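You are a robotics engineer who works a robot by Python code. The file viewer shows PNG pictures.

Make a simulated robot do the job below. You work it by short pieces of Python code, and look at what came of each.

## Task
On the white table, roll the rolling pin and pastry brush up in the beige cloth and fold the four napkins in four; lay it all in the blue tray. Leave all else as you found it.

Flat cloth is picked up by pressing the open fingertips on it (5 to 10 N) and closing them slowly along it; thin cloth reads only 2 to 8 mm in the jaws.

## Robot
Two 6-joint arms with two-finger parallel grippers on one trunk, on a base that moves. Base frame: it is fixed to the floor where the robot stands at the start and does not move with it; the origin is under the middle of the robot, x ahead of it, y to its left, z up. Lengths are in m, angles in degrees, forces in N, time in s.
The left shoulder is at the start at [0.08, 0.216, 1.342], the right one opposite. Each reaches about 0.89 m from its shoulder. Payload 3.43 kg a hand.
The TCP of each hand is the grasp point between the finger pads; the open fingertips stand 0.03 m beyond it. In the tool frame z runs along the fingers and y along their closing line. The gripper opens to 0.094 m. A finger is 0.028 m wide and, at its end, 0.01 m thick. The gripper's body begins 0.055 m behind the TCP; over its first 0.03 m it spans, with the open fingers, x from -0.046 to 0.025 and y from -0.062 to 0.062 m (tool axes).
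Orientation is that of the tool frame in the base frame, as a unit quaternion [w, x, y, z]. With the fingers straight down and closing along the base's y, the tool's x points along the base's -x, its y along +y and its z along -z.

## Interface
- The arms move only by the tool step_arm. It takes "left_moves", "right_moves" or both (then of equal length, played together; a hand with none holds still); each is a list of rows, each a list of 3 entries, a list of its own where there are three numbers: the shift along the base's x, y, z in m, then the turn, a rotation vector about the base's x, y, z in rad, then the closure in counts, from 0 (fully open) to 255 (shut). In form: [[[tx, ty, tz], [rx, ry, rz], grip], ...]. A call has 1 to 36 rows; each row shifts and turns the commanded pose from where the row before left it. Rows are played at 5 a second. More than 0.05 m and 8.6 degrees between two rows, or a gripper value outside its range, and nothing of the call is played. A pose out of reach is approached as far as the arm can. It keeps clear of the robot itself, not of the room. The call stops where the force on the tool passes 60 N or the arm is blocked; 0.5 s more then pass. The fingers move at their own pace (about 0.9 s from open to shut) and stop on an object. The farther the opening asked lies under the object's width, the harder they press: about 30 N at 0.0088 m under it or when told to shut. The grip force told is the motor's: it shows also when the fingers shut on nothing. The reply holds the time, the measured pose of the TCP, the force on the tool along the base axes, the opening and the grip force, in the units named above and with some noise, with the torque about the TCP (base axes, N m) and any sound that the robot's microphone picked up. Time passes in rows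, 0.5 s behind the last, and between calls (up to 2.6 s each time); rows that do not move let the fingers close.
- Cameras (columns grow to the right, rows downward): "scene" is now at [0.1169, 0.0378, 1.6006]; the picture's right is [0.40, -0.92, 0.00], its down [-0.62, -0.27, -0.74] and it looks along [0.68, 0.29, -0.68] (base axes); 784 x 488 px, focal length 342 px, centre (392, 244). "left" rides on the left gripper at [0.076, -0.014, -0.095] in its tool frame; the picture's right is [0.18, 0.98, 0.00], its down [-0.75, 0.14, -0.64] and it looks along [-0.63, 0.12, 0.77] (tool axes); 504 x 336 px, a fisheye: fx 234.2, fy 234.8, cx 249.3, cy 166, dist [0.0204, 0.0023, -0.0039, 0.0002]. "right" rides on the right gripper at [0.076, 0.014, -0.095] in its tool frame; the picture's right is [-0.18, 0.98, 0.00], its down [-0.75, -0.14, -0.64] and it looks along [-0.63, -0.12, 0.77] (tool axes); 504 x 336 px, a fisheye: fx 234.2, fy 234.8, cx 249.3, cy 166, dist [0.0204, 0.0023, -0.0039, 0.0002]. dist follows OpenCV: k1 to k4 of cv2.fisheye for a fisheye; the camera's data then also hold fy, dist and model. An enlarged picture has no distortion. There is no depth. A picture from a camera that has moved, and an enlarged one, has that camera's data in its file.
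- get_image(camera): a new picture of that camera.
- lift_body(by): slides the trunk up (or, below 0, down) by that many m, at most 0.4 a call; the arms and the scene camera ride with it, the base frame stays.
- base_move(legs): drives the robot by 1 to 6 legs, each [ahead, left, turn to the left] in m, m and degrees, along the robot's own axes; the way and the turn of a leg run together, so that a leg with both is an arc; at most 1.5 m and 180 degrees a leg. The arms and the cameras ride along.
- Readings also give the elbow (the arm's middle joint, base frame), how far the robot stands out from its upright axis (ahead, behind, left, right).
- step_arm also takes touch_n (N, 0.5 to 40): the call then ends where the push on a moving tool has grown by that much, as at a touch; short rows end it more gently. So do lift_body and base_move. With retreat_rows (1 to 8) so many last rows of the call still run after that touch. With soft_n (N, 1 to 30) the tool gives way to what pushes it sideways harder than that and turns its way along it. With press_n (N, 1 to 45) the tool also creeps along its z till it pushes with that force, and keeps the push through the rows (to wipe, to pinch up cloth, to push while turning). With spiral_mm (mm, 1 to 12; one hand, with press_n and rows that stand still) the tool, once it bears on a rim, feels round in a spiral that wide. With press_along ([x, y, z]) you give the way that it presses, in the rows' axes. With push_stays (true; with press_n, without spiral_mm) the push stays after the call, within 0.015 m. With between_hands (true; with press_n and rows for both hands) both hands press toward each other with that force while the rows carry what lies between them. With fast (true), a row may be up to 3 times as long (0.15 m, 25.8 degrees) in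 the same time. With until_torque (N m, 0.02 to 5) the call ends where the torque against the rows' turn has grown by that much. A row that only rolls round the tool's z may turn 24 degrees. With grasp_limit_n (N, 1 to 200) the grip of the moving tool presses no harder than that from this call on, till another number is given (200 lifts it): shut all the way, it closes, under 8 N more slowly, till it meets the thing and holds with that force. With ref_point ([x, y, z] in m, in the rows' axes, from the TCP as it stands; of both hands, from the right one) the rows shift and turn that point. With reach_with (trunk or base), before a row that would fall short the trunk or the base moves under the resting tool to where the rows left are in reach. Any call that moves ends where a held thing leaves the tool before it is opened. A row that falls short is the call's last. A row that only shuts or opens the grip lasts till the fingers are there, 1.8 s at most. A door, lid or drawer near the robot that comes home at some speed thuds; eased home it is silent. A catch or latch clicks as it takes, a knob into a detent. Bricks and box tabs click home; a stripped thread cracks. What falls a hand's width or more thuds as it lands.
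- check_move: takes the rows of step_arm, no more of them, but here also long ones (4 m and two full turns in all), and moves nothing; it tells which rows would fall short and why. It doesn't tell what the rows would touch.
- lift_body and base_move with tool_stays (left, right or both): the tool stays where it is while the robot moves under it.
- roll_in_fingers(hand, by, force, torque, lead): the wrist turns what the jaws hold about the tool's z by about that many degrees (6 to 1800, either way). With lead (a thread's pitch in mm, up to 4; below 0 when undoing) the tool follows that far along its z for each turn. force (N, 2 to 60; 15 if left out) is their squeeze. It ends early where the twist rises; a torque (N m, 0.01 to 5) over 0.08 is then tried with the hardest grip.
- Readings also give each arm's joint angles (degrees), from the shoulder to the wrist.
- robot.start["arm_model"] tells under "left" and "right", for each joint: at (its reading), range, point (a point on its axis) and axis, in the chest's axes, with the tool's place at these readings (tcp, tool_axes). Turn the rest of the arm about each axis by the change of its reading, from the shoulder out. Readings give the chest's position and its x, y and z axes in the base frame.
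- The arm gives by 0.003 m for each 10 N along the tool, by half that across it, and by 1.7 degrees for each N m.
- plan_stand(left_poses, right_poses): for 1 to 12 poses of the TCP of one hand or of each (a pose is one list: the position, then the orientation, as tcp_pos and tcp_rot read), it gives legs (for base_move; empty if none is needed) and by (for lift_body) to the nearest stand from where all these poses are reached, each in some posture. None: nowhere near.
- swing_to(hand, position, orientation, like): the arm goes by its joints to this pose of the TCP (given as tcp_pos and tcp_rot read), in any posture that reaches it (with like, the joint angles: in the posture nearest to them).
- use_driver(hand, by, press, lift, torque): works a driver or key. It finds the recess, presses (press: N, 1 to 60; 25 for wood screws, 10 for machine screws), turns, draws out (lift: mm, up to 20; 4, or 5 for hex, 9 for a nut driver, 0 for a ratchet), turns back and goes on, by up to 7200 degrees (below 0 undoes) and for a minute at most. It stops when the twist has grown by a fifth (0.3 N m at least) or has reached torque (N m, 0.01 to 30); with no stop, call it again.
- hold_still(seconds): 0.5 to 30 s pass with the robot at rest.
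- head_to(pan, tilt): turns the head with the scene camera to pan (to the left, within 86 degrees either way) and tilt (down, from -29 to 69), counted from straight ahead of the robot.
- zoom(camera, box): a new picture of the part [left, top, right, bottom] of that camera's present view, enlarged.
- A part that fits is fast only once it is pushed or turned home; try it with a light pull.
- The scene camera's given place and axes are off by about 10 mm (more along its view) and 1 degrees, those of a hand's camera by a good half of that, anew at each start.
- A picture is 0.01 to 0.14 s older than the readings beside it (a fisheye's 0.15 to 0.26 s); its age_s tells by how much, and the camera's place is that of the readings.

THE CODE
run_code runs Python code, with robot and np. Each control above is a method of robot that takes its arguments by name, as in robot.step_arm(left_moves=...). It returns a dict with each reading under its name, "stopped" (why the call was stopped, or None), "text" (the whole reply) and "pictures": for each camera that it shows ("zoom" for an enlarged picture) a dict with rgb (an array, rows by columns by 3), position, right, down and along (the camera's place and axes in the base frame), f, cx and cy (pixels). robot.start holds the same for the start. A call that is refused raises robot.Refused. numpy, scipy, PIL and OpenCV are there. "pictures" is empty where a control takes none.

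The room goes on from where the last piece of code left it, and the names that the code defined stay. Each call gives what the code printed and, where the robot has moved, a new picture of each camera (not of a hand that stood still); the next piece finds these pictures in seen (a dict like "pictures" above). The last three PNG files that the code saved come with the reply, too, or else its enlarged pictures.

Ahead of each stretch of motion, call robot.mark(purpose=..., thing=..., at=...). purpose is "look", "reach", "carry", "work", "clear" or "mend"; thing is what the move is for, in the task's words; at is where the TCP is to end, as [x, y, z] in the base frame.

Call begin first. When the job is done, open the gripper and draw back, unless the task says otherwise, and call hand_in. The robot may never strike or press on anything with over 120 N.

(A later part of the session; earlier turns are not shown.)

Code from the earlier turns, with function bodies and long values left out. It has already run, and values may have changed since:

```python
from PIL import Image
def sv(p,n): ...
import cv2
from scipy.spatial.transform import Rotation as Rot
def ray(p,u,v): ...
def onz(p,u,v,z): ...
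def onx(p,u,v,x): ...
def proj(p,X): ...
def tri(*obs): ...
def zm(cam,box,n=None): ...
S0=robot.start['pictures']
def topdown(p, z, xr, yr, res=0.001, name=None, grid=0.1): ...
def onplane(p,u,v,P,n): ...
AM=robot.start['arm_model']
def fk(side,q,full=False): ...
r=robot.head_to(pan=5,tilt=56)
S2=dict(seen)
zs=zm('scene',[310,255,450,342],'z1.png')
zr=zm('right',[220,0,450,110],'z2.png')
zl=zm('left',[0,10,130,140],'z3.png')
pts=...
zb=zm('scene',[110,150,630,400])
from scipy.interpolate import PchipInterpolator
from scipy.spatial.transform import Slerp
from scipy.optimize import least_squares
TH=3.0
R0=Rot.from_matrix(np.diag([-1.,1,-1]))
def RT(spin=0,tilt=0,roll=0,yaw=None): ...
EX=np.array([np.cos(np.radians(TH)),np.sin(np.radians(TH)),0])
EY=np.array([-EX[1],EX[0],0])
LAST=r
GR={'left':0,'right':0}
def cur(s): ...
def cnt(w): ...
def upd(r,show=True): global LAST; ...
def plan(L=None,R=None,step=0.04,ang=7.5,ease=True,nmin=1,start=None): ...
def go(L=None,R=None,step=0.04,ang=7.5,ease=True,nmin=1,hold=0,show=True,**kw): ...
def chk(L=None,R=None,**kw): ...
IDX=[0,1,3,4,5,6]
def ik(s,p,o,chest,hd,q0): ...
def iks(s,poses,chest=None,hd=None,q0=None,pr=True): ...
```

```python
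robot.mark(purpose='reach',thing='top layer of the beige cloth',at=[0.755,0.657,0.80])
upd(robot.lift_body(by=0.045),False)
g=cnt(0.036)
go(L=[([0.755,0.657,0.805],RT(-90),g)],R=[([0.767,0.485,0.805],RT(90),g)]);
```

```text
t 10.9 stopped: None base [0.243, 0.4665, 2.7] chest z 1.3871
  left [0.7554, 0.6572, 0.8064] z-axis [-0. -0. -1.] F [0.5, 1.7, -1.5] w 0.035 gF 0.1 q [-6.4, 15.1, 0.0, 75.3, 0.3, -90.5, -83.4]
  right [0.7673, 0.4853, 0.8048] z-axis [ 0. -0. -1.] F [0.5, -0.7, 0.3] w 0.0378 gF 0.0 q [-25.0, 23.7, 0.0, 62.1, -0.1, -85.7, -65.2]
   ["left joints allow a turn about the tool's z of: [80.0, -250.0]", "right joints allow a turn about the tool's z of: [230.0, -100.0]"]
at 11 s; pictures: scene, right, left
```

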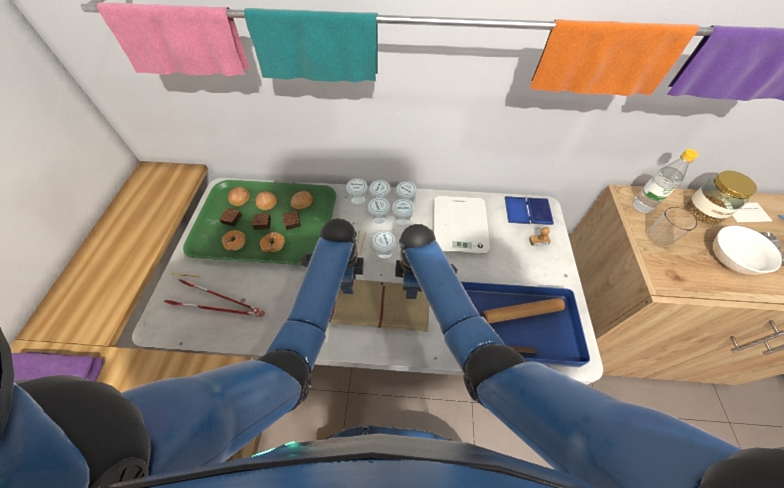

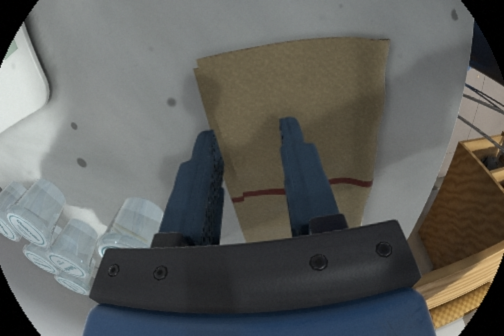

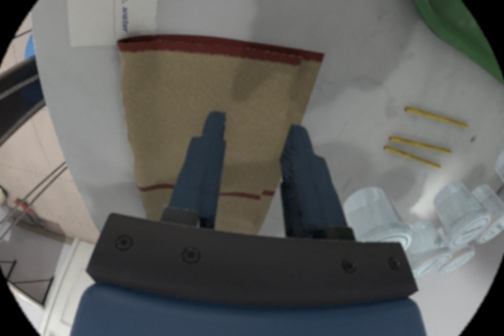

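```python
S3=dict(seen)
def tips(s,z=None,pose=None,w=None):
    p,o=cur(s) if pose is None else pose; w=LAST[s+'_gripper_width'] if w is None else w; out=[]
    for sg in (-1,1):
        q=np.array([[-.009,sg*w/2,.03],[.009,sg*w/2,.03],[.009,sg*(w/2+.01),.03],[-.009,sg*(w/2+.01),.03]])
        out.append(p+o.apply(q))
    return out
def tdm(p,z,xr,yr,res,name,polys=(),grid=0.05,gain=1.0):
    topdown(p,z,xr,yr,res,name,grid); im=np.clip(np.array(Image.open(name)).astype(float)*gain,0,255).astype(np.uint8)
    for q in polys:
        q=np.array(q); cv2.polylines(im,[np.round(np.stack([(yr[1]-q[:,1])/res,(xr[1]-q[:,0])/res],1)).astype(np.int32)],True,(0,255,0),1)
    Image.fromarray(im).save(name); return im
zl=zm('left',[100,10,420,250]); zr=zm('right',[120,10,440,250])
a=tdm(zl,0.743,(0.64,0.86),(0.50,0.74),0.0004,'z1.png',tips('left'),gain=1.4)
b=tdm(zr,0.743,(0.64,0.86),(0.40,0.64),0.0004,'z2.png',tips('right'),gain=1.4)
Image.fromarray(np.hstack([a,b])).save('z1.png')
sv(zl,'z2.png'); sv(zr,'z3.png')
for s,z in (('left',zl),('right',zr)): print([proj(z,t).round(0).tolist() for t in tips(s)])
```

```text
[[[195.0, 291.0], [199.0, 263.0], [180.0, 260.0], [178.0, 288.0]], [[254.0, 300.0], [262.0, 273.0], [279.0, 276.0], [270.0, 302.0]]]
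[[[156.0, 306.0], [148.0, 281.0], [131.0, 284.0], [140.0, 308.0]], [[217.0, 297.0], [214.0, 270.0], [232.0, 267.0], [234.0, 294.0]]]
at 11 s; pictures: z1.png, z2.png, z3.png
```

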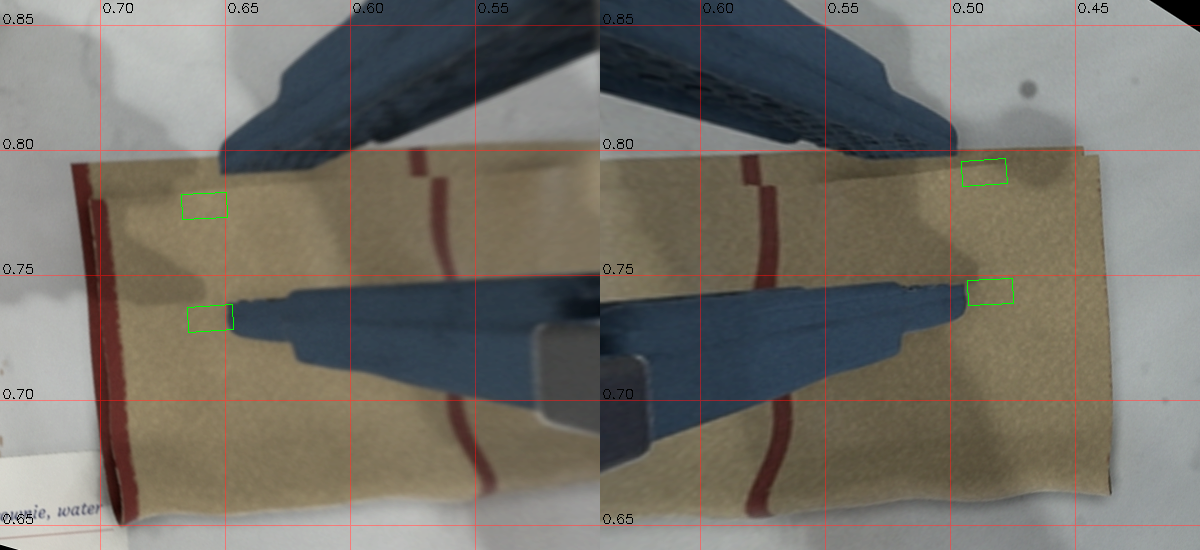

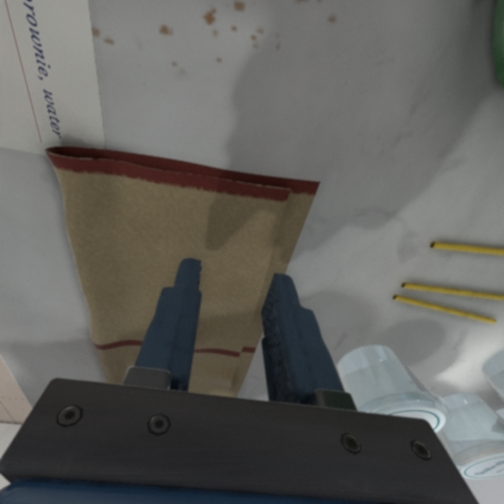

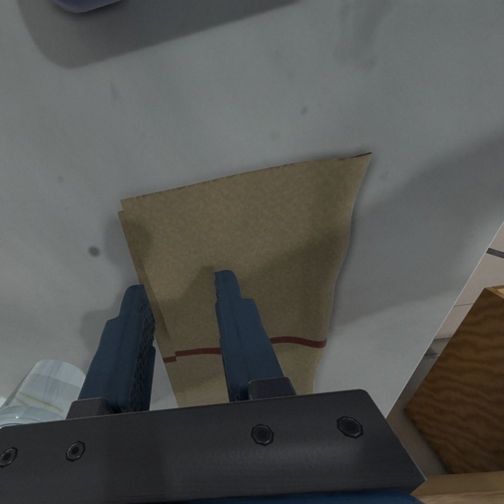

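```python
def still(sides,gs,**kw):
    out={s+'_moves':[[[0,0,0],[0,0,0],int(g)] for g in gs] for s in sides}
    r=robot.step_arm(**out,**kw)
    for s in sides: GR[s]=int(gs[-1])
    return upd(r)
B=('left','right')
go(L=[([0.7515,0.657,0.779],RT(-90))],R=[([0.7625,0.485,0.779],RT(90))],step=0.015)
g=GR['left']
still(B,[g]*4,press_n=5)
```

```text
t 12.3 stopped: None base [0.243, 0.4665, 2.7] chest z 1.3871
  left [0.7513, 0.6574, 0.7794] z-axis [ 0.01  0.01 -1.  ] F [-0.5, -0.4, -0.8] w 0.035 gF 0.1 q [-6.7, 14.8, 0.0, 70.7, -0.3, -85.3, -83.0]
  right [0.7625, 0.4844, 0.7793] z-axis [ 0. -0. -1.] F [0.3, -0.7, -0.4] w 0.0378 gF 0.0 q [-25.2, 24.0, 0.0, 57.0, -0.1, -80.9, -65.0]
   ["left joints allow a turn about the tool's z of: [80.0, -250.0]", "right joints allow a turn about the tool's z of: [230.0, -100.0]"]
t 13.9 stopped: None base [0.243, 0.4665, 2.7] chest z 1.3871
  left [0.7515, 0.6576, 0.7724] z-axis [ 0.    0.01 -1.  ] F [-0.1, 0.8, 1.3] w 0.035 gF 0.0 q [-6.6, 15.1, 0.0, 69.0, -0.3, -83.9, -83.0]
  right [0.763, 0.4846, 0.7731] z-axis [-0.    0.01 -1.  ] F [0.2, -1.1, 0.0] w 0.036 gF 0.0 q [-24.9, 24.4, 0.0, 55.2, 0.4, -79.4, -65.3]
   ["left joints allow a turn about the tool's z of: [80.0, -250.0]", "right joints allow a turn about the tool's z of: [230.0, -100.0]"]
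at 14 s; pictures: scene, right, left
```

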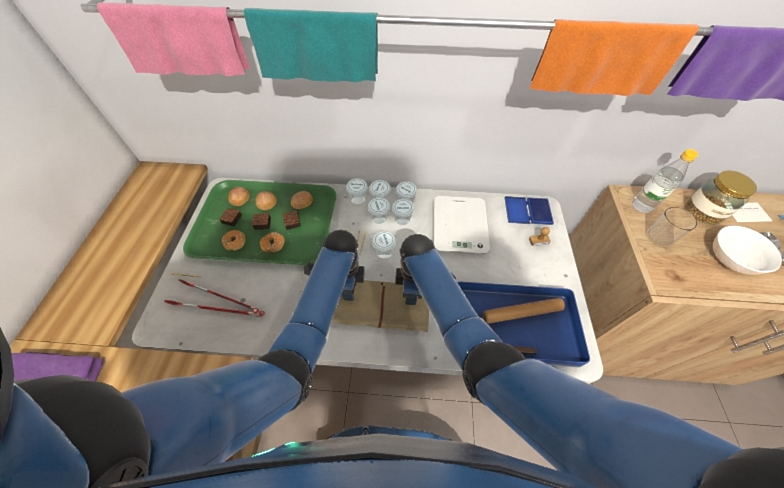

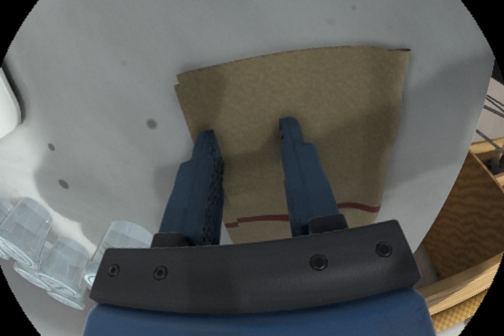

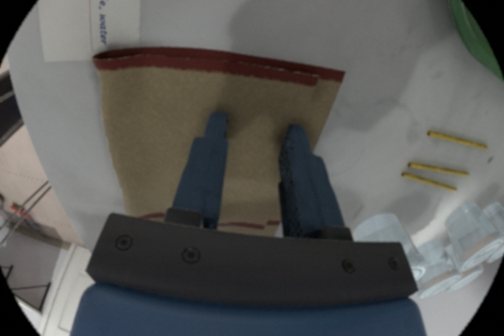

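```python
still(B,[g]*7,press_n=5)
still(B,list(np.linspace(g,255,9)[1:].round())+[255],press_n=5)
zl=zm('left',[150,40,370,230],'z1.png'); zr=zm('right',[140,40,360,230],'z2.png')
```

```text
t 15.5 stopped: None base [0.243, 0.4665, 2.7] chest z 1.3871
  left [0.7512, 0.6575, 0.7711] z-axis [ 0.01  0.01 -1.  ] F [-0.8, 0.5, 5.4] w 0.035 gF 0.1 q [-6.6, 15.2, 0.0, 68.5, -0.3, -83.5, -83.0]
  right [0.7628, 0.4848, 0.7711] z-axis [ 0.    0.01 -1.  ] F [0.4, -0.9, 4.7] w 0.036 gF 0.0 q [-25.0, 24.5, 0.0, 54.4, 0.3, -78.6, -65.2]
   ["left joints allow a turn about the tool's z of: [80.0, -250.0]", "right joints allow a turn about the tool's z of: [230.0, -100.0]"]
t 24.1 stopped: None base [0.243, 0.4665, 2.7] chest z 1.3871
  left [0.7513, 0.6573, 0.7711] z-axis [ 0.  0. -1.] F [0.9, 0.2, 5.2] w 0.0018 gF 30.3 q [-6.6, 15.2, 0.0, 68.5, -0.1, -83.5, -83.5]
  right [0.7634, 0.4853, 0.7711] z-axis [ 0.01  0.   -1.  ] F [0.1, -0.3, 4.6] w 0.0021 gF 30.2 q [-25.2, 24.8, 0.0, 54.1, 0.0, -78.6, -64.8]
   ["left joints allow a turn about the tool's z of: [80.0, -250.0]", "right joints allow a turn about the tool's z of: [230.0, -100.0]"]
at 24 s; pictures: scene, right, left, z1.png, z2.png
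```

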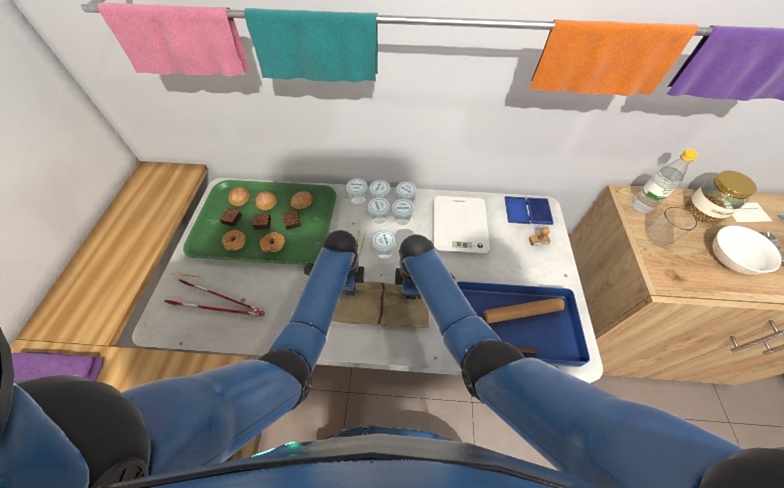

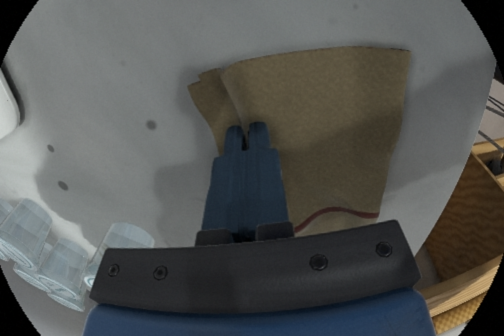

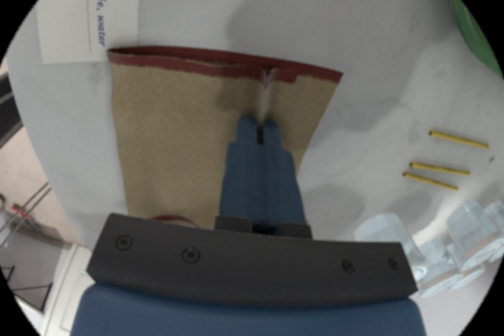

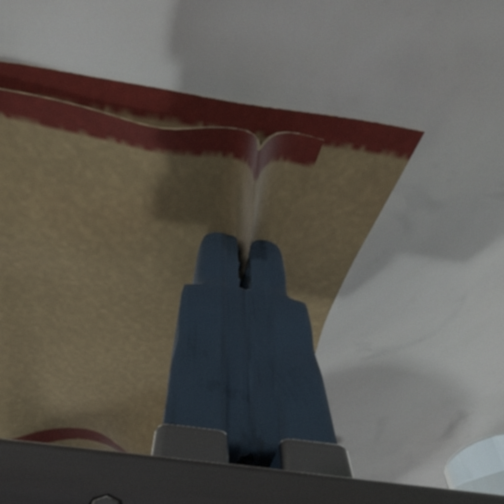

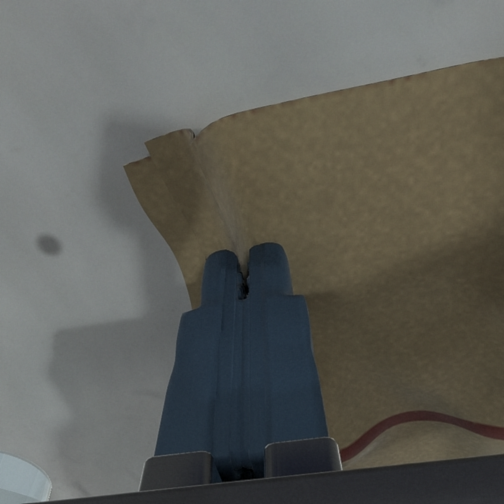

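```python
robot.mark(purpose='work',thing='beige cloth: open it out flat',at=[0.74,0.655,0.83])
go(L=[([0.742,0.655,0.83],RT(-90,3))],R=[([0.754,0.485,0.83],RT(90,3))],step=0.02)
zl=zm('left',[80,10,400,240],'z1.png'); zr=zm('right',[110,10,430,240],'z2.png')
```

```text
t 25.9 stopped: None base [0.243, 0.4665, 2.7] chest z 1.3871
  left [0.7421, 0.6554, 0.8275] z-axis [ 0.05 -0.   -1.  ] F [1.3, -0.1, -2.8] w 0.0018 gF 30.0 q [-6.9, 10.7, 0.0, 84.9, -0.2, -92.8, -82.6]
  right [0.7534, 0.4855, 0.8272] z-axis [ 0.04  0.   -1.  ] F [1.3, -1.2, 0.2] w 0.0018 gF 30.4 q [-26.2, 19.2, 0.0, 72.9, -1.0, -89.8, -64.2]
   ["left joints allow a turn about the tool's z of: [90.0, -250.0]", "right joints allow a turn about the tool's z of: [230.0, -100.0]"]
at 26 s; pictures: scene, right, left, z1.png, z2.png
```

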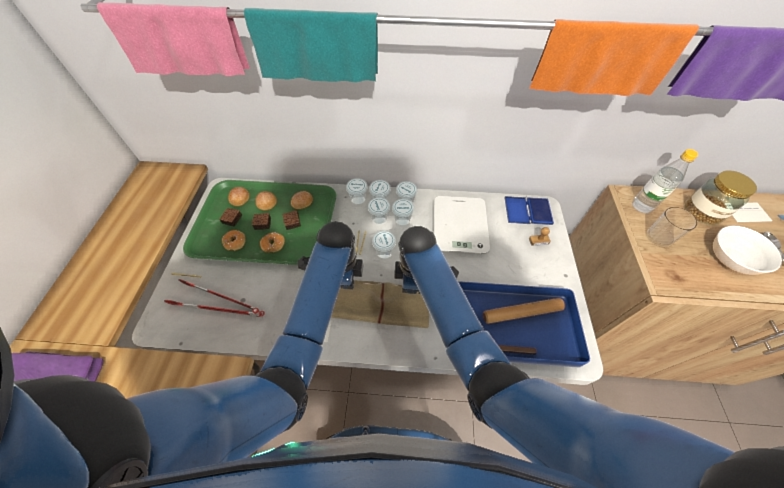

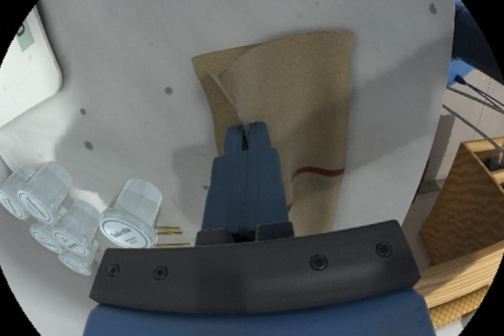

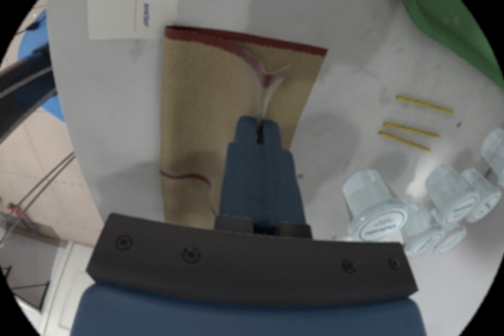

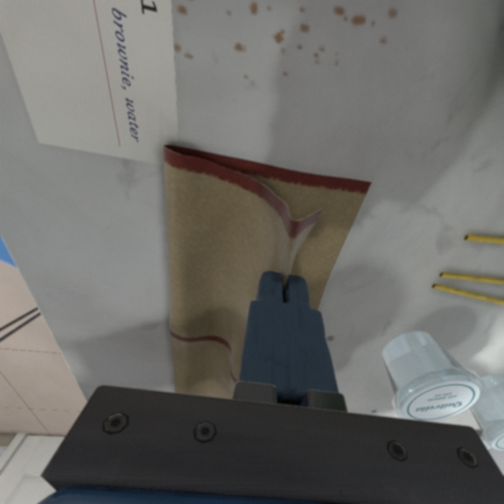

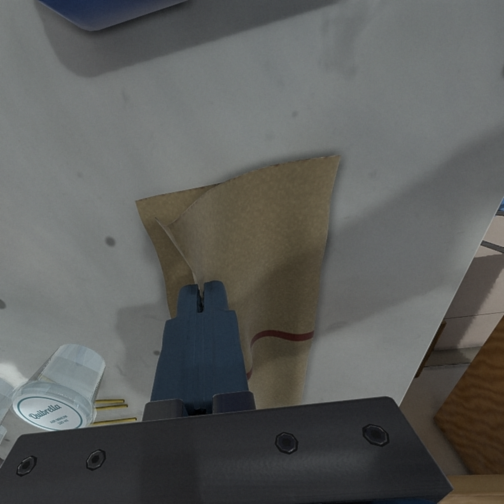

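```python
ZT=0.740
def tipw(tip,o,g=None): return (np.array(tip,float)-o.apply([0,0,0.03]),o,g)
def both(path,half,g=None):
    L=[];R=[]
    for x,y,h,t in path:
        c=np.array([x,y,ZT+h]); L.append(tipw(c+half*EY,RT(-90,t),g)); R.append(tipw(c-half*EY,RT(90,t),g))
    return L,R
L,R=both([(0.68,0.56,0.19,18),(0.588,0.545,0.25,30)],0.085)
iks('left',L);iks('right',R);chk(L,R)
```

```text
left [0.666 0.644 0.959] [ -11.   -5.  126.   -4. -103.  -80.] ok
  left [0.569 0.629 1.016] [ -27.  -21.  147.  -15. -100.  -68.] FAIL 0.088
  right [0.675 0.475 0.959] [ -35.    4.  116.  -10. -104.  -59.] ok
  right [0.577 0.459 1.016] [ -51.  -10.  138.  -24. -107.  -51.] ok
8 left hand would fall short: row 8 (row 8: joint 3 at its end (1 is at the shoulder); short by 0.014 m and 1.0 degrees; the last pose is in reach with the trunk moved by 0.05 m; with reach_with the robot looks for a place from which the rows are in reach)
at 26 s; pictures: scene
```

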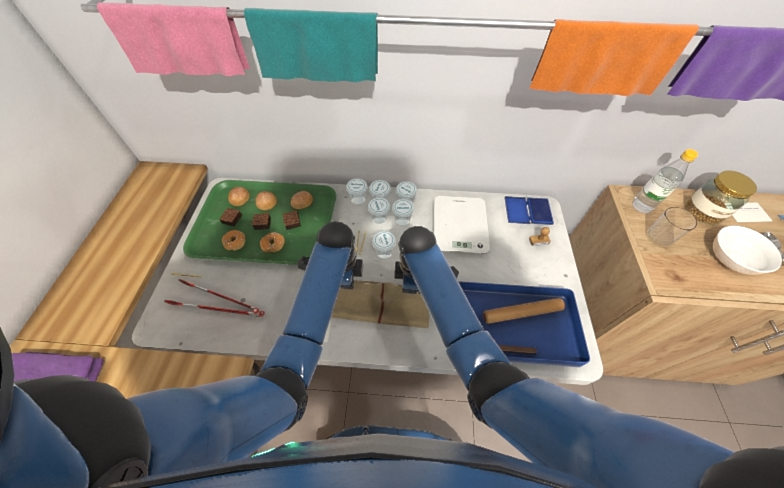

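```python
L,R=both([(0.69,0.56,0.19,16),(0.595,0.545,0.243,24)],0.085)
a=iks('left',L);b=iks('right',R)
if max(x[1] for x in a+b)<0.03:
    go(L,R,step=0.03)
    zs=zm('scene',[280,230,500,400],'z1.png')
```

```text
left [0.677 0.644 0.959] [ -11.   -2.  123.   -3. -105.  -80.] ok
  left [0.578 0.629 1.01 ] [ -21.  -18.  146.   -9. -105.  -73.] ok
  right [0.686 0.475 0.959] [ -33.    6.  113.   -9. -106.  -61.] ok
  right [0.587 0.459 1.01 ] [ -46.   -6.  136.  -18. -112.  -54.] ok
t 28.6 stopped: None base [0.243, 0.4665, 2.7] chest z 1.3871
  left [0.5785, 0.6297, 1.0108] z-axis [ 0.41  0.02 -0.91] F [0.3, 0.5, -0.2] w 0.0018 gF 30.5 q [-20.9, -18.0, 0.0, 146.2, -8.8, -105.4, -73.0]
  right [0.5871, 0.4592, 1.0112] z-axis [ 0.41  0.02 -0.91] F [-0.5, -1.0, 1.7] w 0.0018 gF 30.5 q [-46.3, -6.3, 0.0, 136.2, -18.5, -111.7, -53.5]
   ["left joints allow a turn about the tool's z of: [100.0, -240.0]", "right joints allow a turn about the tool's z of: [220.0, -110.0]"]
at 29 s; pictures: scene, right, left, z1.png
```

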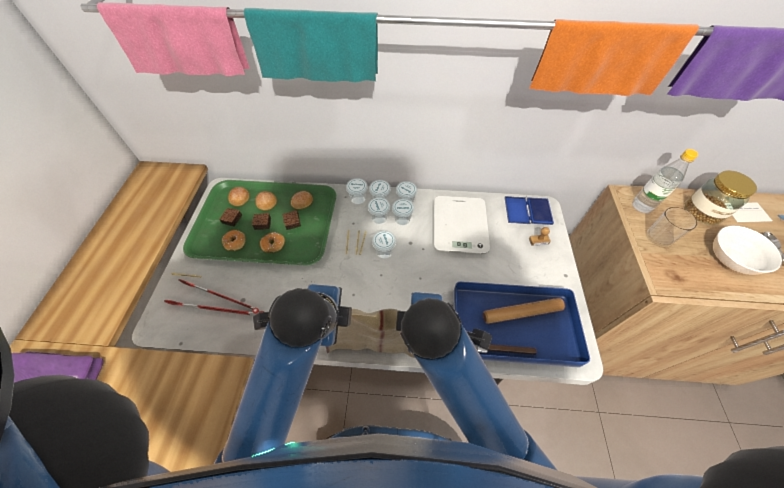

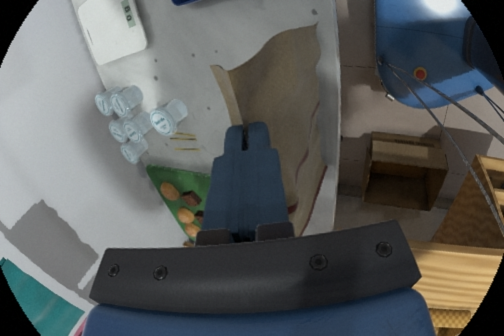

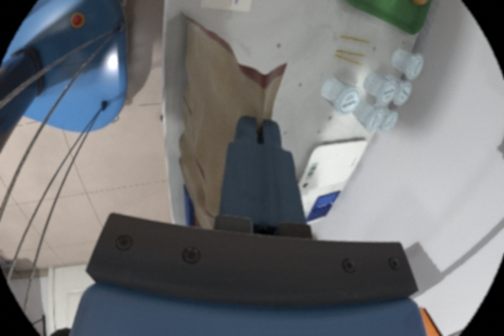

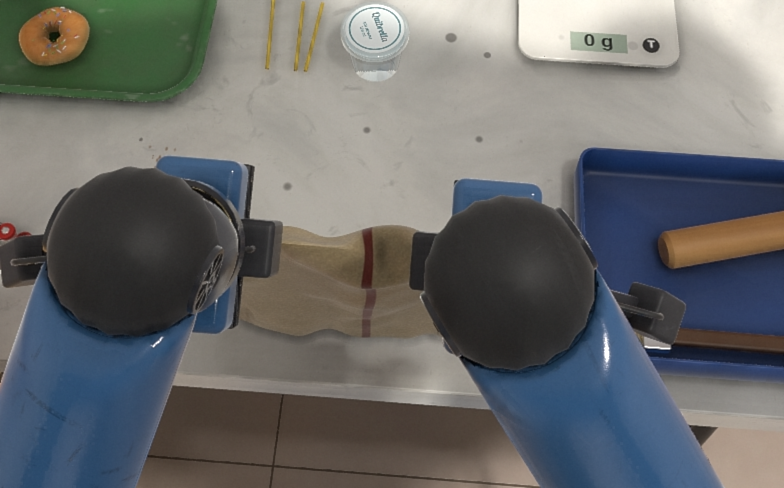

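```python
S4=dict(seen)
ztray4=zm('scene',[440,270,610,380])
zrailL4=zm('scene',[80,0,390,100]); zrailR4=zm('scene',[520,5,784,115])
L,R=both([(0.68,0.55,0.175,18),(0.77,0.554,0.075,12),(0.828,0.557,0.008,8)],0.085)
a=iks('left',L);b=iks('right',R)
robot.mark(purpose='work',thing='beige cloth: lay it out flat',at=list(L[-1][0]))
go(L,R,step=0.025)
zs=zm('scene',[280,230,500,400],'z1.png')
```

```text
left [0.666 0.634 0.944] [ -13.   -6.  124.   -4. -100.  -78.] ok
  left [0.759 0.639 0.844] [-10.   9.  90.  -2. -87. -80.] ok
  left [0.819 0.642 0.778] [ -8.  23.  58.  -1. -73. -81.] ok
  right [0.675 0.465 0.944] [ -33.    2.  115.  -10. -102.  -60.] ok
  right [0.768 0.469 0.844] [-25.  15.  81.  -5. -85. -65.] ok
  right [0.828 0.472 0.778] [-22.  31.  44.  -3. -68. -67.] ok
t 34.9 stopped: None base [0.243, 0.4665, 2.7] chest z 1.3871
  left [0.8195, 0.6408, 0.7773] z-axis [ 0.14  0.01 -0.99] F [-0.8, 0.0, -0.8] w 0.0018 gF 29.8 q [-8.4, 23.4, 0.0, 57.1, -1.4, -72.8, -81.3]
  right [0.8283, 0.4724, 0.7776] z-axis [ 0.14  0.01 -0.99] F [-0.8, -1.1, 1.4] w 0.0018 gF 29.6 q [-21.9, 31.0, 0.0, 44.6, -3.3, -68.1, -67.2]
   ["left joints allow a turn about the tool's z of: [90.0, -250.0]", "right joints allow a turn about the tool's z of: [240.0, -100.0]"]
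at 35 s; pictures: scene, right, left, z1.png
```

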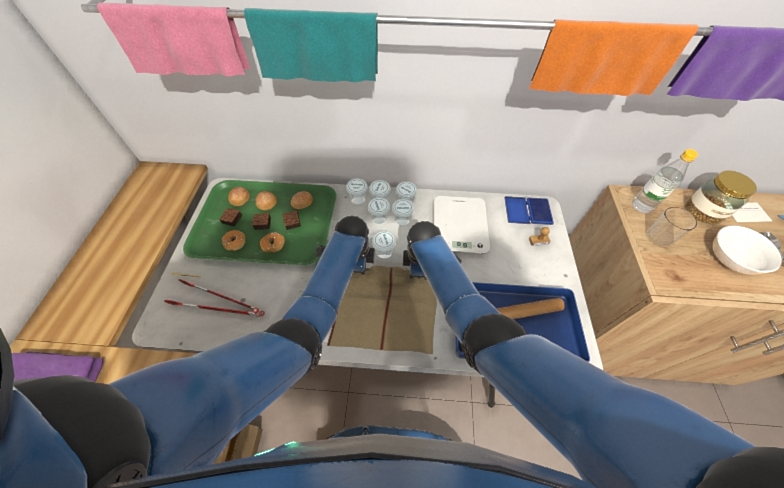

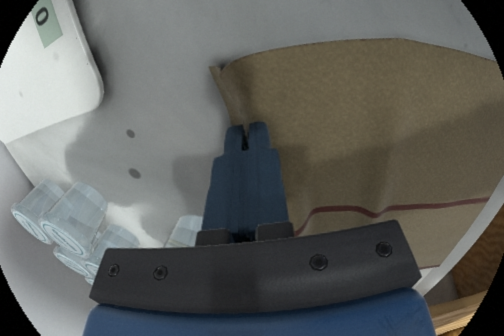

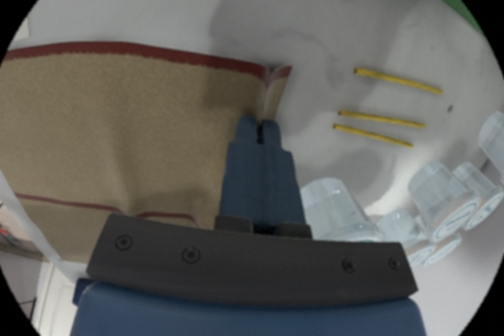

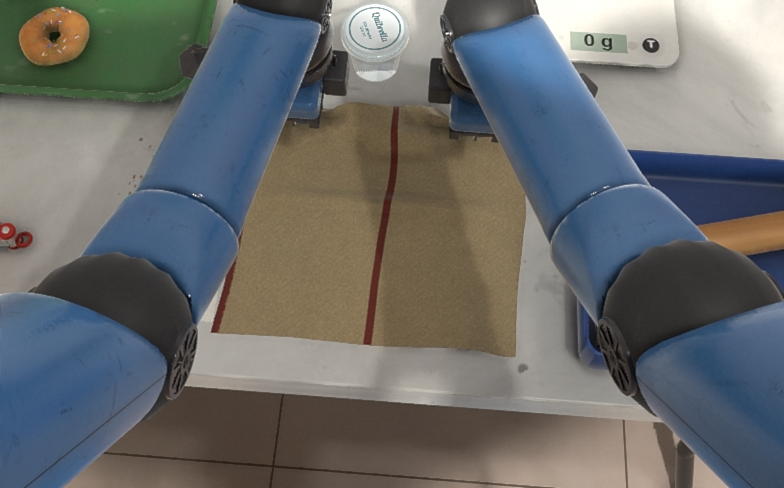

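```python
print('near corners',onz(zs,212,331,ZT),onz(zs,515,356,ZT),'table edge',onz(zs,250,378,ZT),onz(zs,560,401,ZT))
sv(ztray4,'z1.png')
a=tdm(ztray4,0.755,(0.6,0.9),(0.0,0.42),0.0006,'z2.png')
b=tdm(S0['scene'],0.755,(0.6,0.9),(0.0,0.42),0.0006,'z2.png')
c=tdm(S0['right'],0.755,(0.6,0.9),(0.0,0.42),0.0006,'z2.png')
d=tdm(S2['right'],0.755,(0.6,0.9),(0.0,0.42),0.0006,'z2.png',gain=1.4)
Image.fromarray(np.vstack([np.hstack([a,b]),np.hstack([c,d])])).save('z2.png')
```

```text
near corners [0.6029 0.6847 0.74  ] [0.6184 0.4109 0.74  ] table edge [0.5668 0.6413 0.74  ] [0.585  0.3692 0.74  ]
at 35 s; pictures: z1.png, z2.png
```

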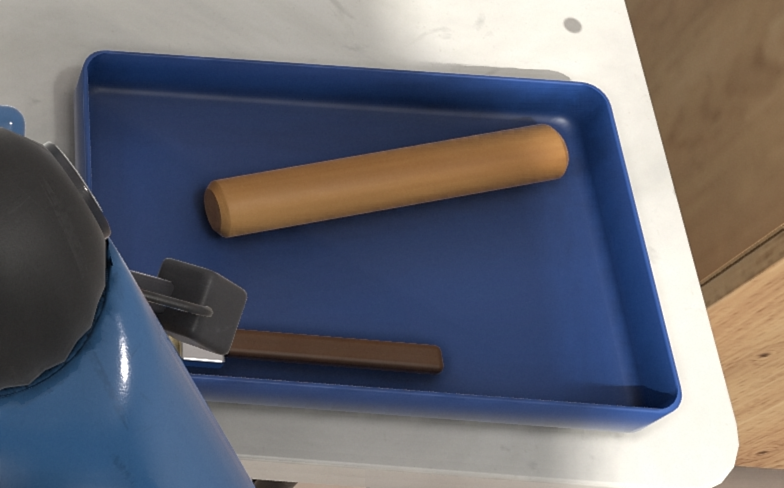

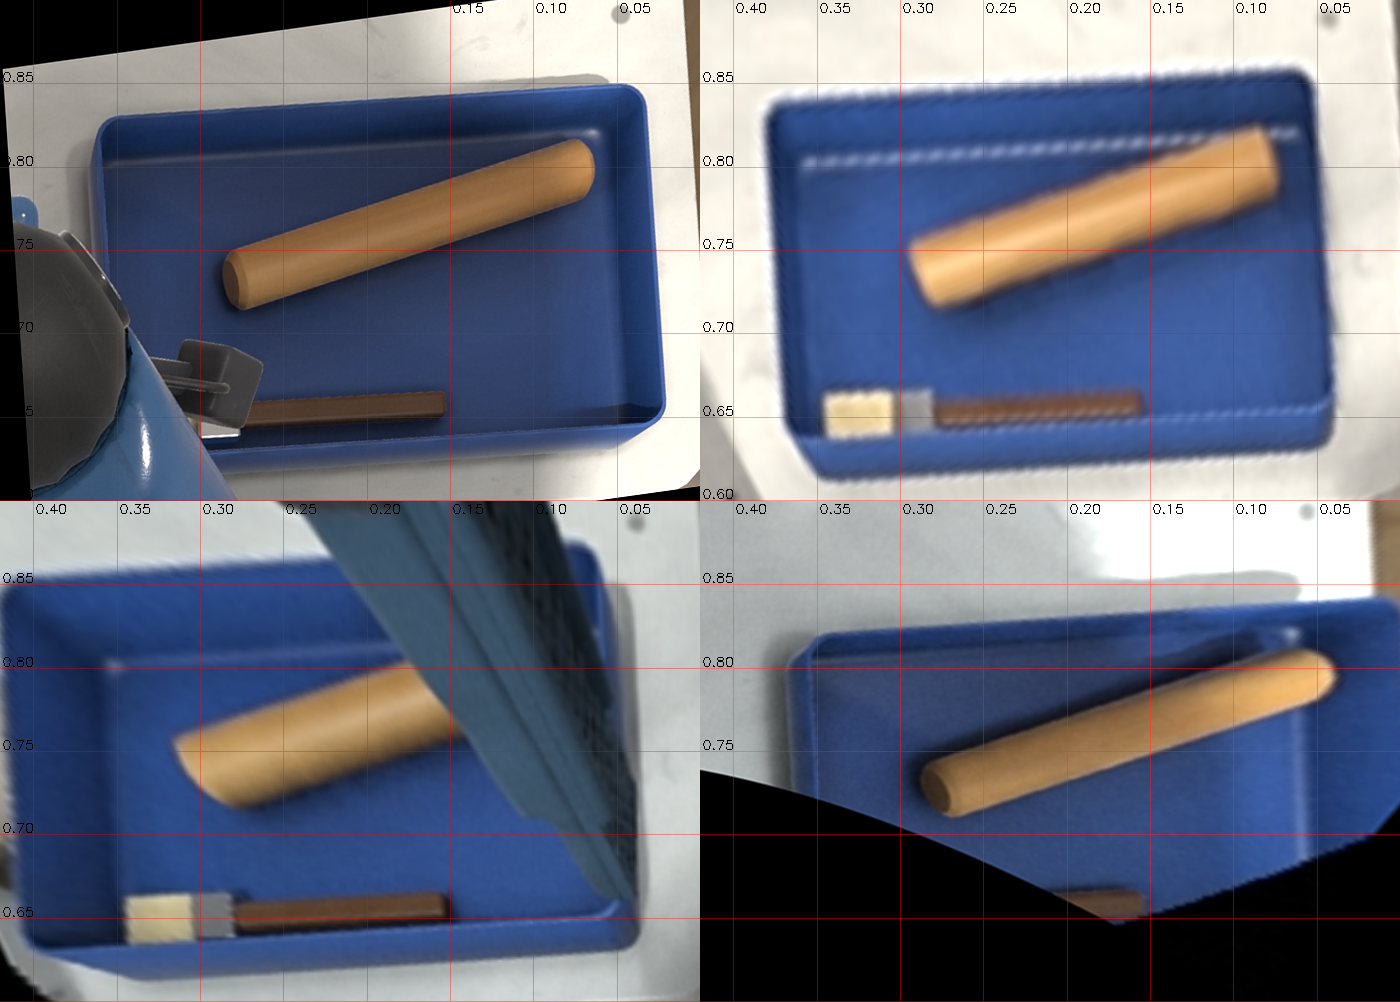

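```python
robot.mark(purpose='clear',thing='beige cloth',at=[0.825,0.47,0.80])
pl,ol=cur('left');pr_,or_=cur('right')
go(L=[(pl+[0.002,0,0.002],None,cnt(0.026))],R=[(pr_+[0.002,0,0.002],None,cnt(0.026))],hold=1,show=False)
robot.mark(purpose='reach',thing='rolling pin',at=[0.7615,0.179,0.84])
go(L=[(pl+[0,0,0.05],None),([0.815,0.69,0.86],RT(-90,10)),([0.81,0.72,0.86],RT(-90,10))],
   R=[(pr_+[0,0,0.05],None),([0.80,0.34,0.87],RT(90,3,yaw=10),cnt(0.04)),([0.7615,0.179,0.835],RT(90,0,yaw=17.6),cnt(0.055))]);
```

```text
t 38.5 stopped: None base [0.243, 0.4665, 2.7] chest z 1.3871
  left [0.8095, 0.7195, 0.8612] z-axis [ 0.18  0.01 -0.98] F [0.1, -1.3, -0.1] w 0.0259 gF 0.1 q [1.0, 17.8, 0.0, 80.6, 0.0, -88.3, -90.8]
  right [0.7608, 0.1779, 0.835] z-axis [ 0.  0. -1.] F [1.2, -1.1, 0.5] w 0.0539 gF 0.1 q [13.0, 12.9, 0.0, 83.4, 0.1, -96.1, -117.9]
   ["left joints allow a turn about the tool's z of: [80.0, -260.0]", "right joints allow a turn about the tool's z of: [290.0, -50.0]"]
at 38 s; pictures: scene, right, left
```

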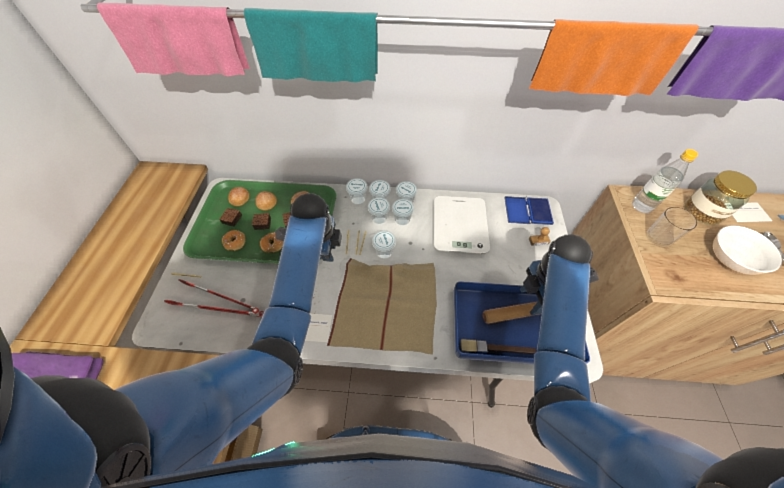

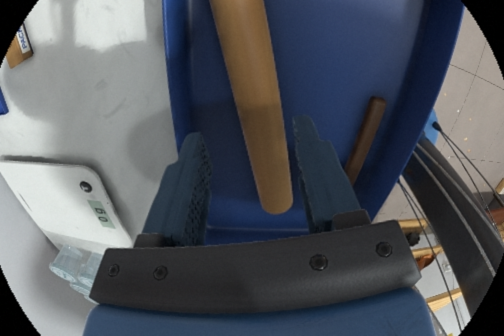

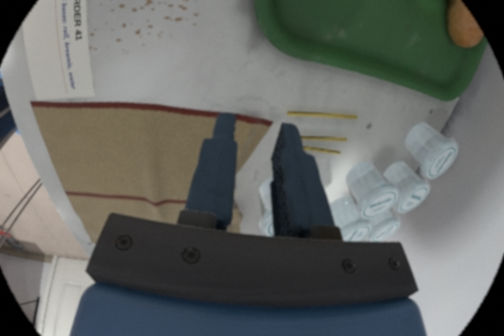

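```python
S5=dict(seen)
zs=zm('scene',[300,235,600,385]); 
zr=zm('right',[120,0,440,250])
a=tdm(zr,0.76,(0.6,0.88),(0.04,0.38),0.0005,'z1.png',tips('right'),gain=1.3)
tdm(zs,0.742,(0.55,0.92),(0.15,0.75),0.0006,'z2.png',gain=1.3)
zl=zm('left',[10,60,330,260])
tdm(zl,0.742,(0.55,0.92),(0.38,0.75),0.0006,'z3.png',gain=1.3);
```

```text
at 38 s; pictures: z1.png, z2.png, z3.png
```

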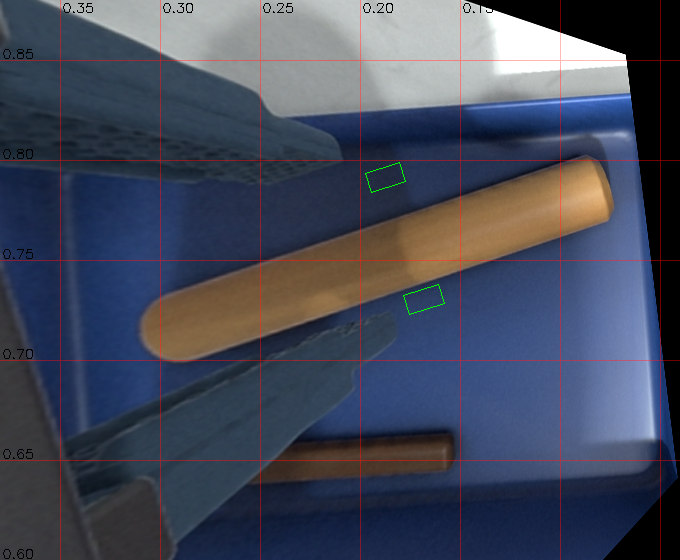

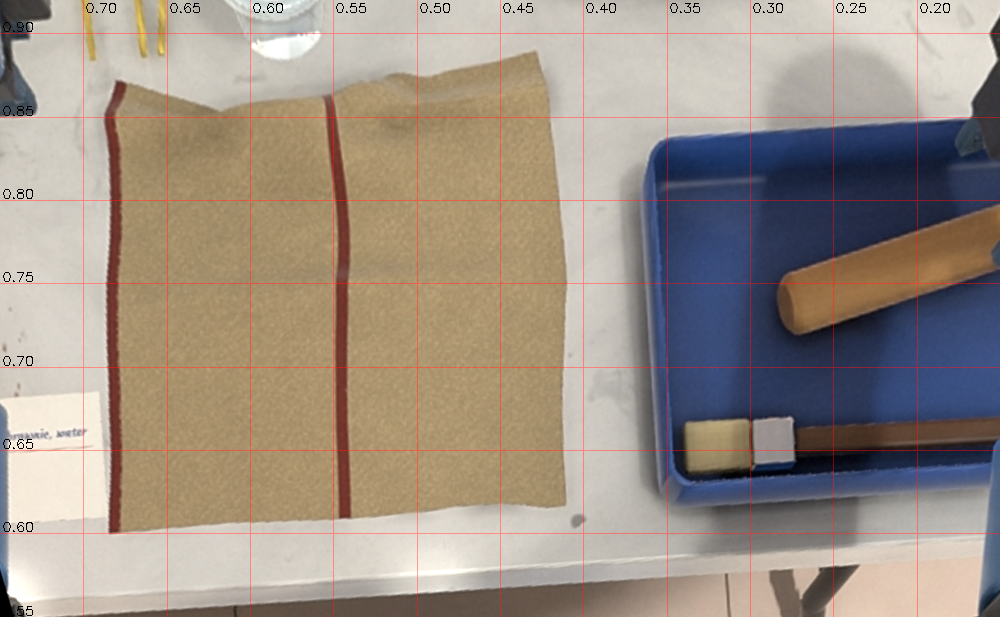

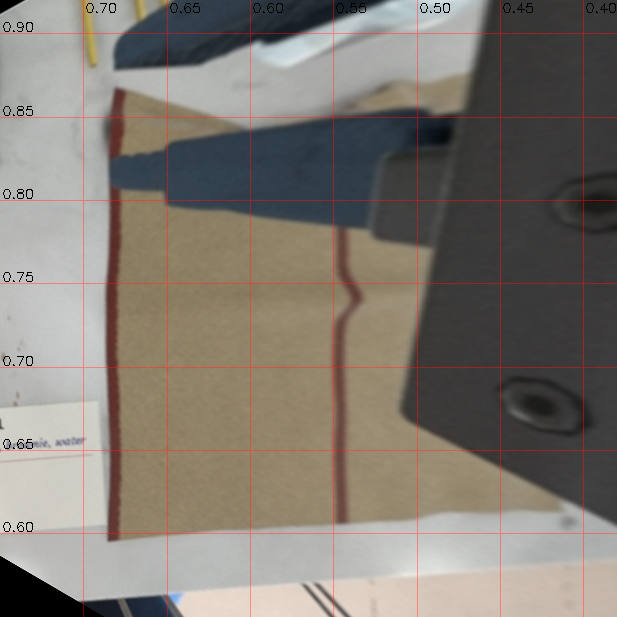

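```python
robot.mark(purpose='reach',thing='rolling pin',at=[0.7535,0.181,0.779])
go(R=[([0.755,0.181,0.81],RT(90,0,yaw=17.9)),([0.7535,0.181,0.779],None)],step=0.025,show=False)
still(['right'],[255],grasp_limit_n=20)
```

```text
t 41.1 stopped: None base [0.243, 0.4665, 2.7] chest z 1.3871
  left [0.8098, 0.7196, 0.8606] z-axis [ 0.18  0.01 -0.98] F [-0.5, -0.7, 0.0] w 0.0259 gF 0.1 q [1.0, 17.9, 0.0, 80.4, 0.0, -88.2, -90.8]
  right [0.754, 0.1819, 0.7796] z-axis [-0.01 -0.   -1.  ] F [-0.3, -1.4, 3.3] w 0.0333 gF 17.9 q [12.6, 12.8, 0.0, 73.5, -0.1, -86.6, -117.4]
   ["right joints allow a turn about the tool's z of: [290.0, -50.0]"]
at 41 s; pictures: scene, right
```

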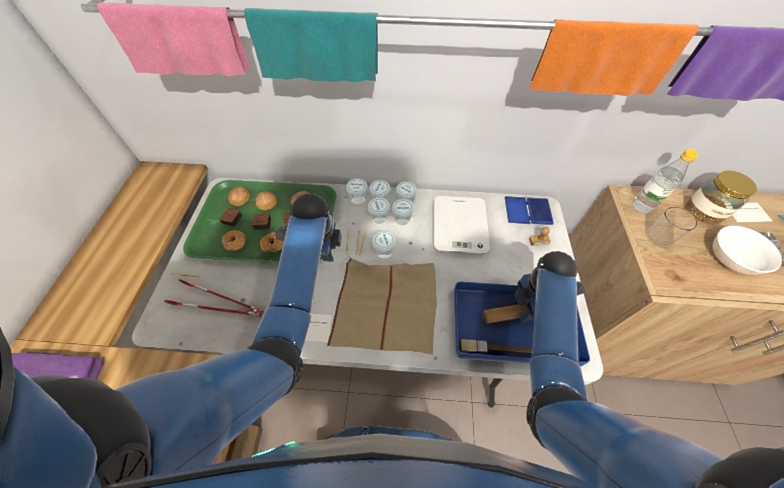

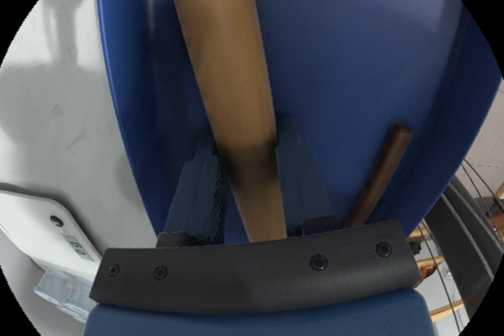

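```python
YW=2.0
robot.mark(purpose='carry',thing='rolling pin',at=[0.716,0.549,0.778])
go(R=[([0.75,0.19,0.845],None),([0.735,0.37,0.865],RT(90,0,yaw=9)),([0.717,0.54,0.83],RT(90,0,yaw=YW)),([0.716,0.549,0.783],None)],step=0.04)
zs=zm('scene',[300,235,480,385]); 
tdm(zs,0.757,(0.55,0.92),(0.35,0.75),0.0006,'z2.png',gain=1.3);
```

```text
t 44.3 stopped: None base [0.243, 0.4665, 2.7] chest z 1.3871
  left [0.8099, 0.7196, 0.8605] z-axis [ 0.18  0.01 -0.98] F [-0.2, 0.3, -0.6] w 0.0259 gF 0.0 q [1.0, 17.8, 0.0, 80.4, 0.0, -88.2, -90.8]
  right [0.7159, 0.5491, 0.7827] z-axis [-0.  0. -1.] F [0.9, 0.6, -0.1] w 0.0333 gF 18.1 q [-34.5, 22.8, 0.0, 59.4, 0.1, -82.1, -55.3]
   ["right joints allow a turn about the tool's z of: [220.0, -110.0]"]
at 44 s; pictures: scene, right, z2.png
```

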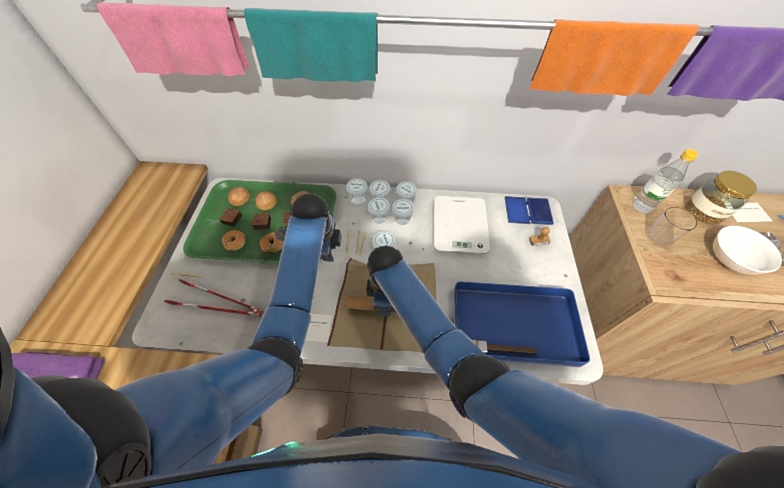

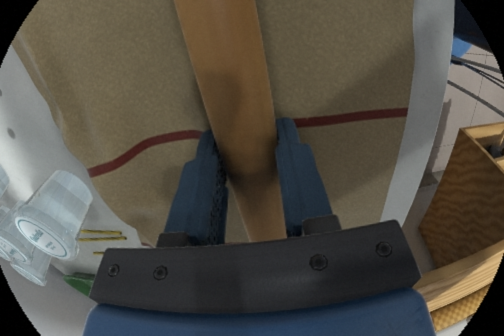

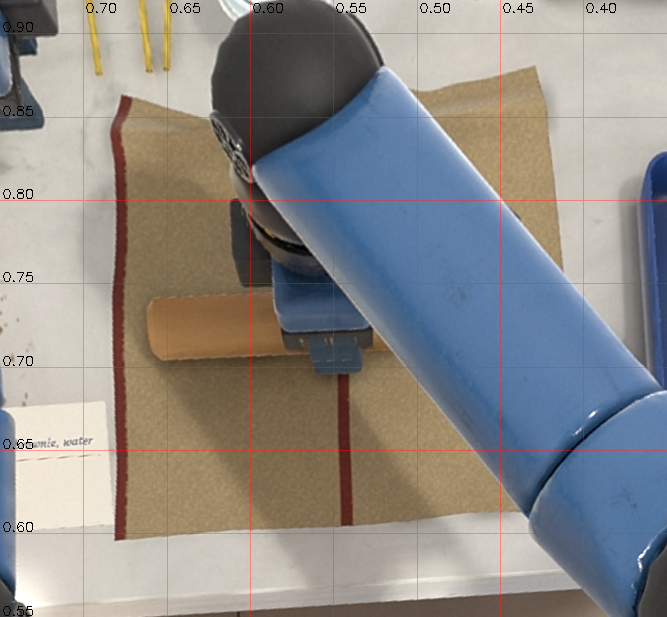

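```python
go(R=[([0.716,0.547,0.777],None)],hold=1)
robot.mark(purpose='clear',thing='rolling pin',at=[0.716,0.547,0.83])
still(['right'],[cnt(0.046)])
robot.mark(purpose='reach',thing='pastry brush',at=[0.65,0.25,0.835])
go(R=[([0.716,0.545,0.825],None),([0.68,0.39,0.85],RT(90,-3,yaw=2),cnt(0.03)),([0.652,0.25,0.83],RT(90,-6,yaw=2),cnt(0.024))]);
zr=zm('right',[120,0,440,250])
a=tdm(zr,0.753,(0.58,0.72),(0.12,0.38),0.0003,'z1.png',tips('right'),gain=1.3,grid=0.02)
zs=zm('scene',[300,235,480,385]); 
tdm(zs,0.757,(0.55,0.92),(0.35,0.75),0.0006,'z2.png',gain=1.3);
```

```text
t 45.2 stopped: None base [0.243, 0.4665, 2.7] chest z 1.3871
  left [0.8101, 0.7197, 0.8604] z-axis [ 0.18  0.01 -0.98] F [-0.2, 0.4, -0.6] w 0.0259 gF 0.1 q [1.0, 17.9, 0.0, 80.4, 0.0, -88.2, -90.8]
  right [0.7158, 0.5471, 0.7771] z-axis [-0.  0. -1.] F [0.4, -0.9, -0.7] w 0.0333 gF 17.7 q [-34.3, 22.9, 0.0, 58.3, 0.1, -81.1, -55.5]
   ["right joints allow a turn about the tool's z of: [220.0, -110.0]"]
t 45.9 stopped: None base [0.243, 0.4665, 2.7] chest z 1.3871
  left [0.8099, 0.7196, 0.8605] z-axis [ 0.18  0.01 -0.98] F [-0.2, 0.4, -0.5] w 0.0259 gF 0.0 q [1.0, 17.8, 0.0, 80.4, 0.0, -88.2, -90.8]
  right [0.716, 0.5472, 0.7769] z-axis [-0.  0. -1.] F [0.6, -0.5, 0.9] w 0.0462 gF 0.0 q [-34.3, 23.0, 0.0, 58.1, 0.1, -81.0, -55.0]
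   ["right joints allow a turn about the tool's z of: [220.0, -110.0]"]
t 48.9 stopped: None base [0.243, 0.4665, 2.7] chest z 1.3871
  left [0.8099, 0.7195, 0.8605] z-axis [ 0.18  0.01 -0.98] F [-0.1, 0.4, -1.0] w 0.0259 gF 0.0 q [1.0, 17.8, 0.0, 80.4, 0.0, -88.2, -90.8]
  right [0.652, 0.2497, 0.8299] z-axis [-0.1  -0.01 -0.99] F [0.0, 0.6, -0.2] w 0.0231 gF 0.0 q [3.5, -2.3, 0.0, 100.8, -0.4, -104.3, -92.9]
   ["right joints allow a turn about the tool's z of: [260.0, -80.0]"]
at 49 s; pictures: scene, right, z1.png, z2.png
```

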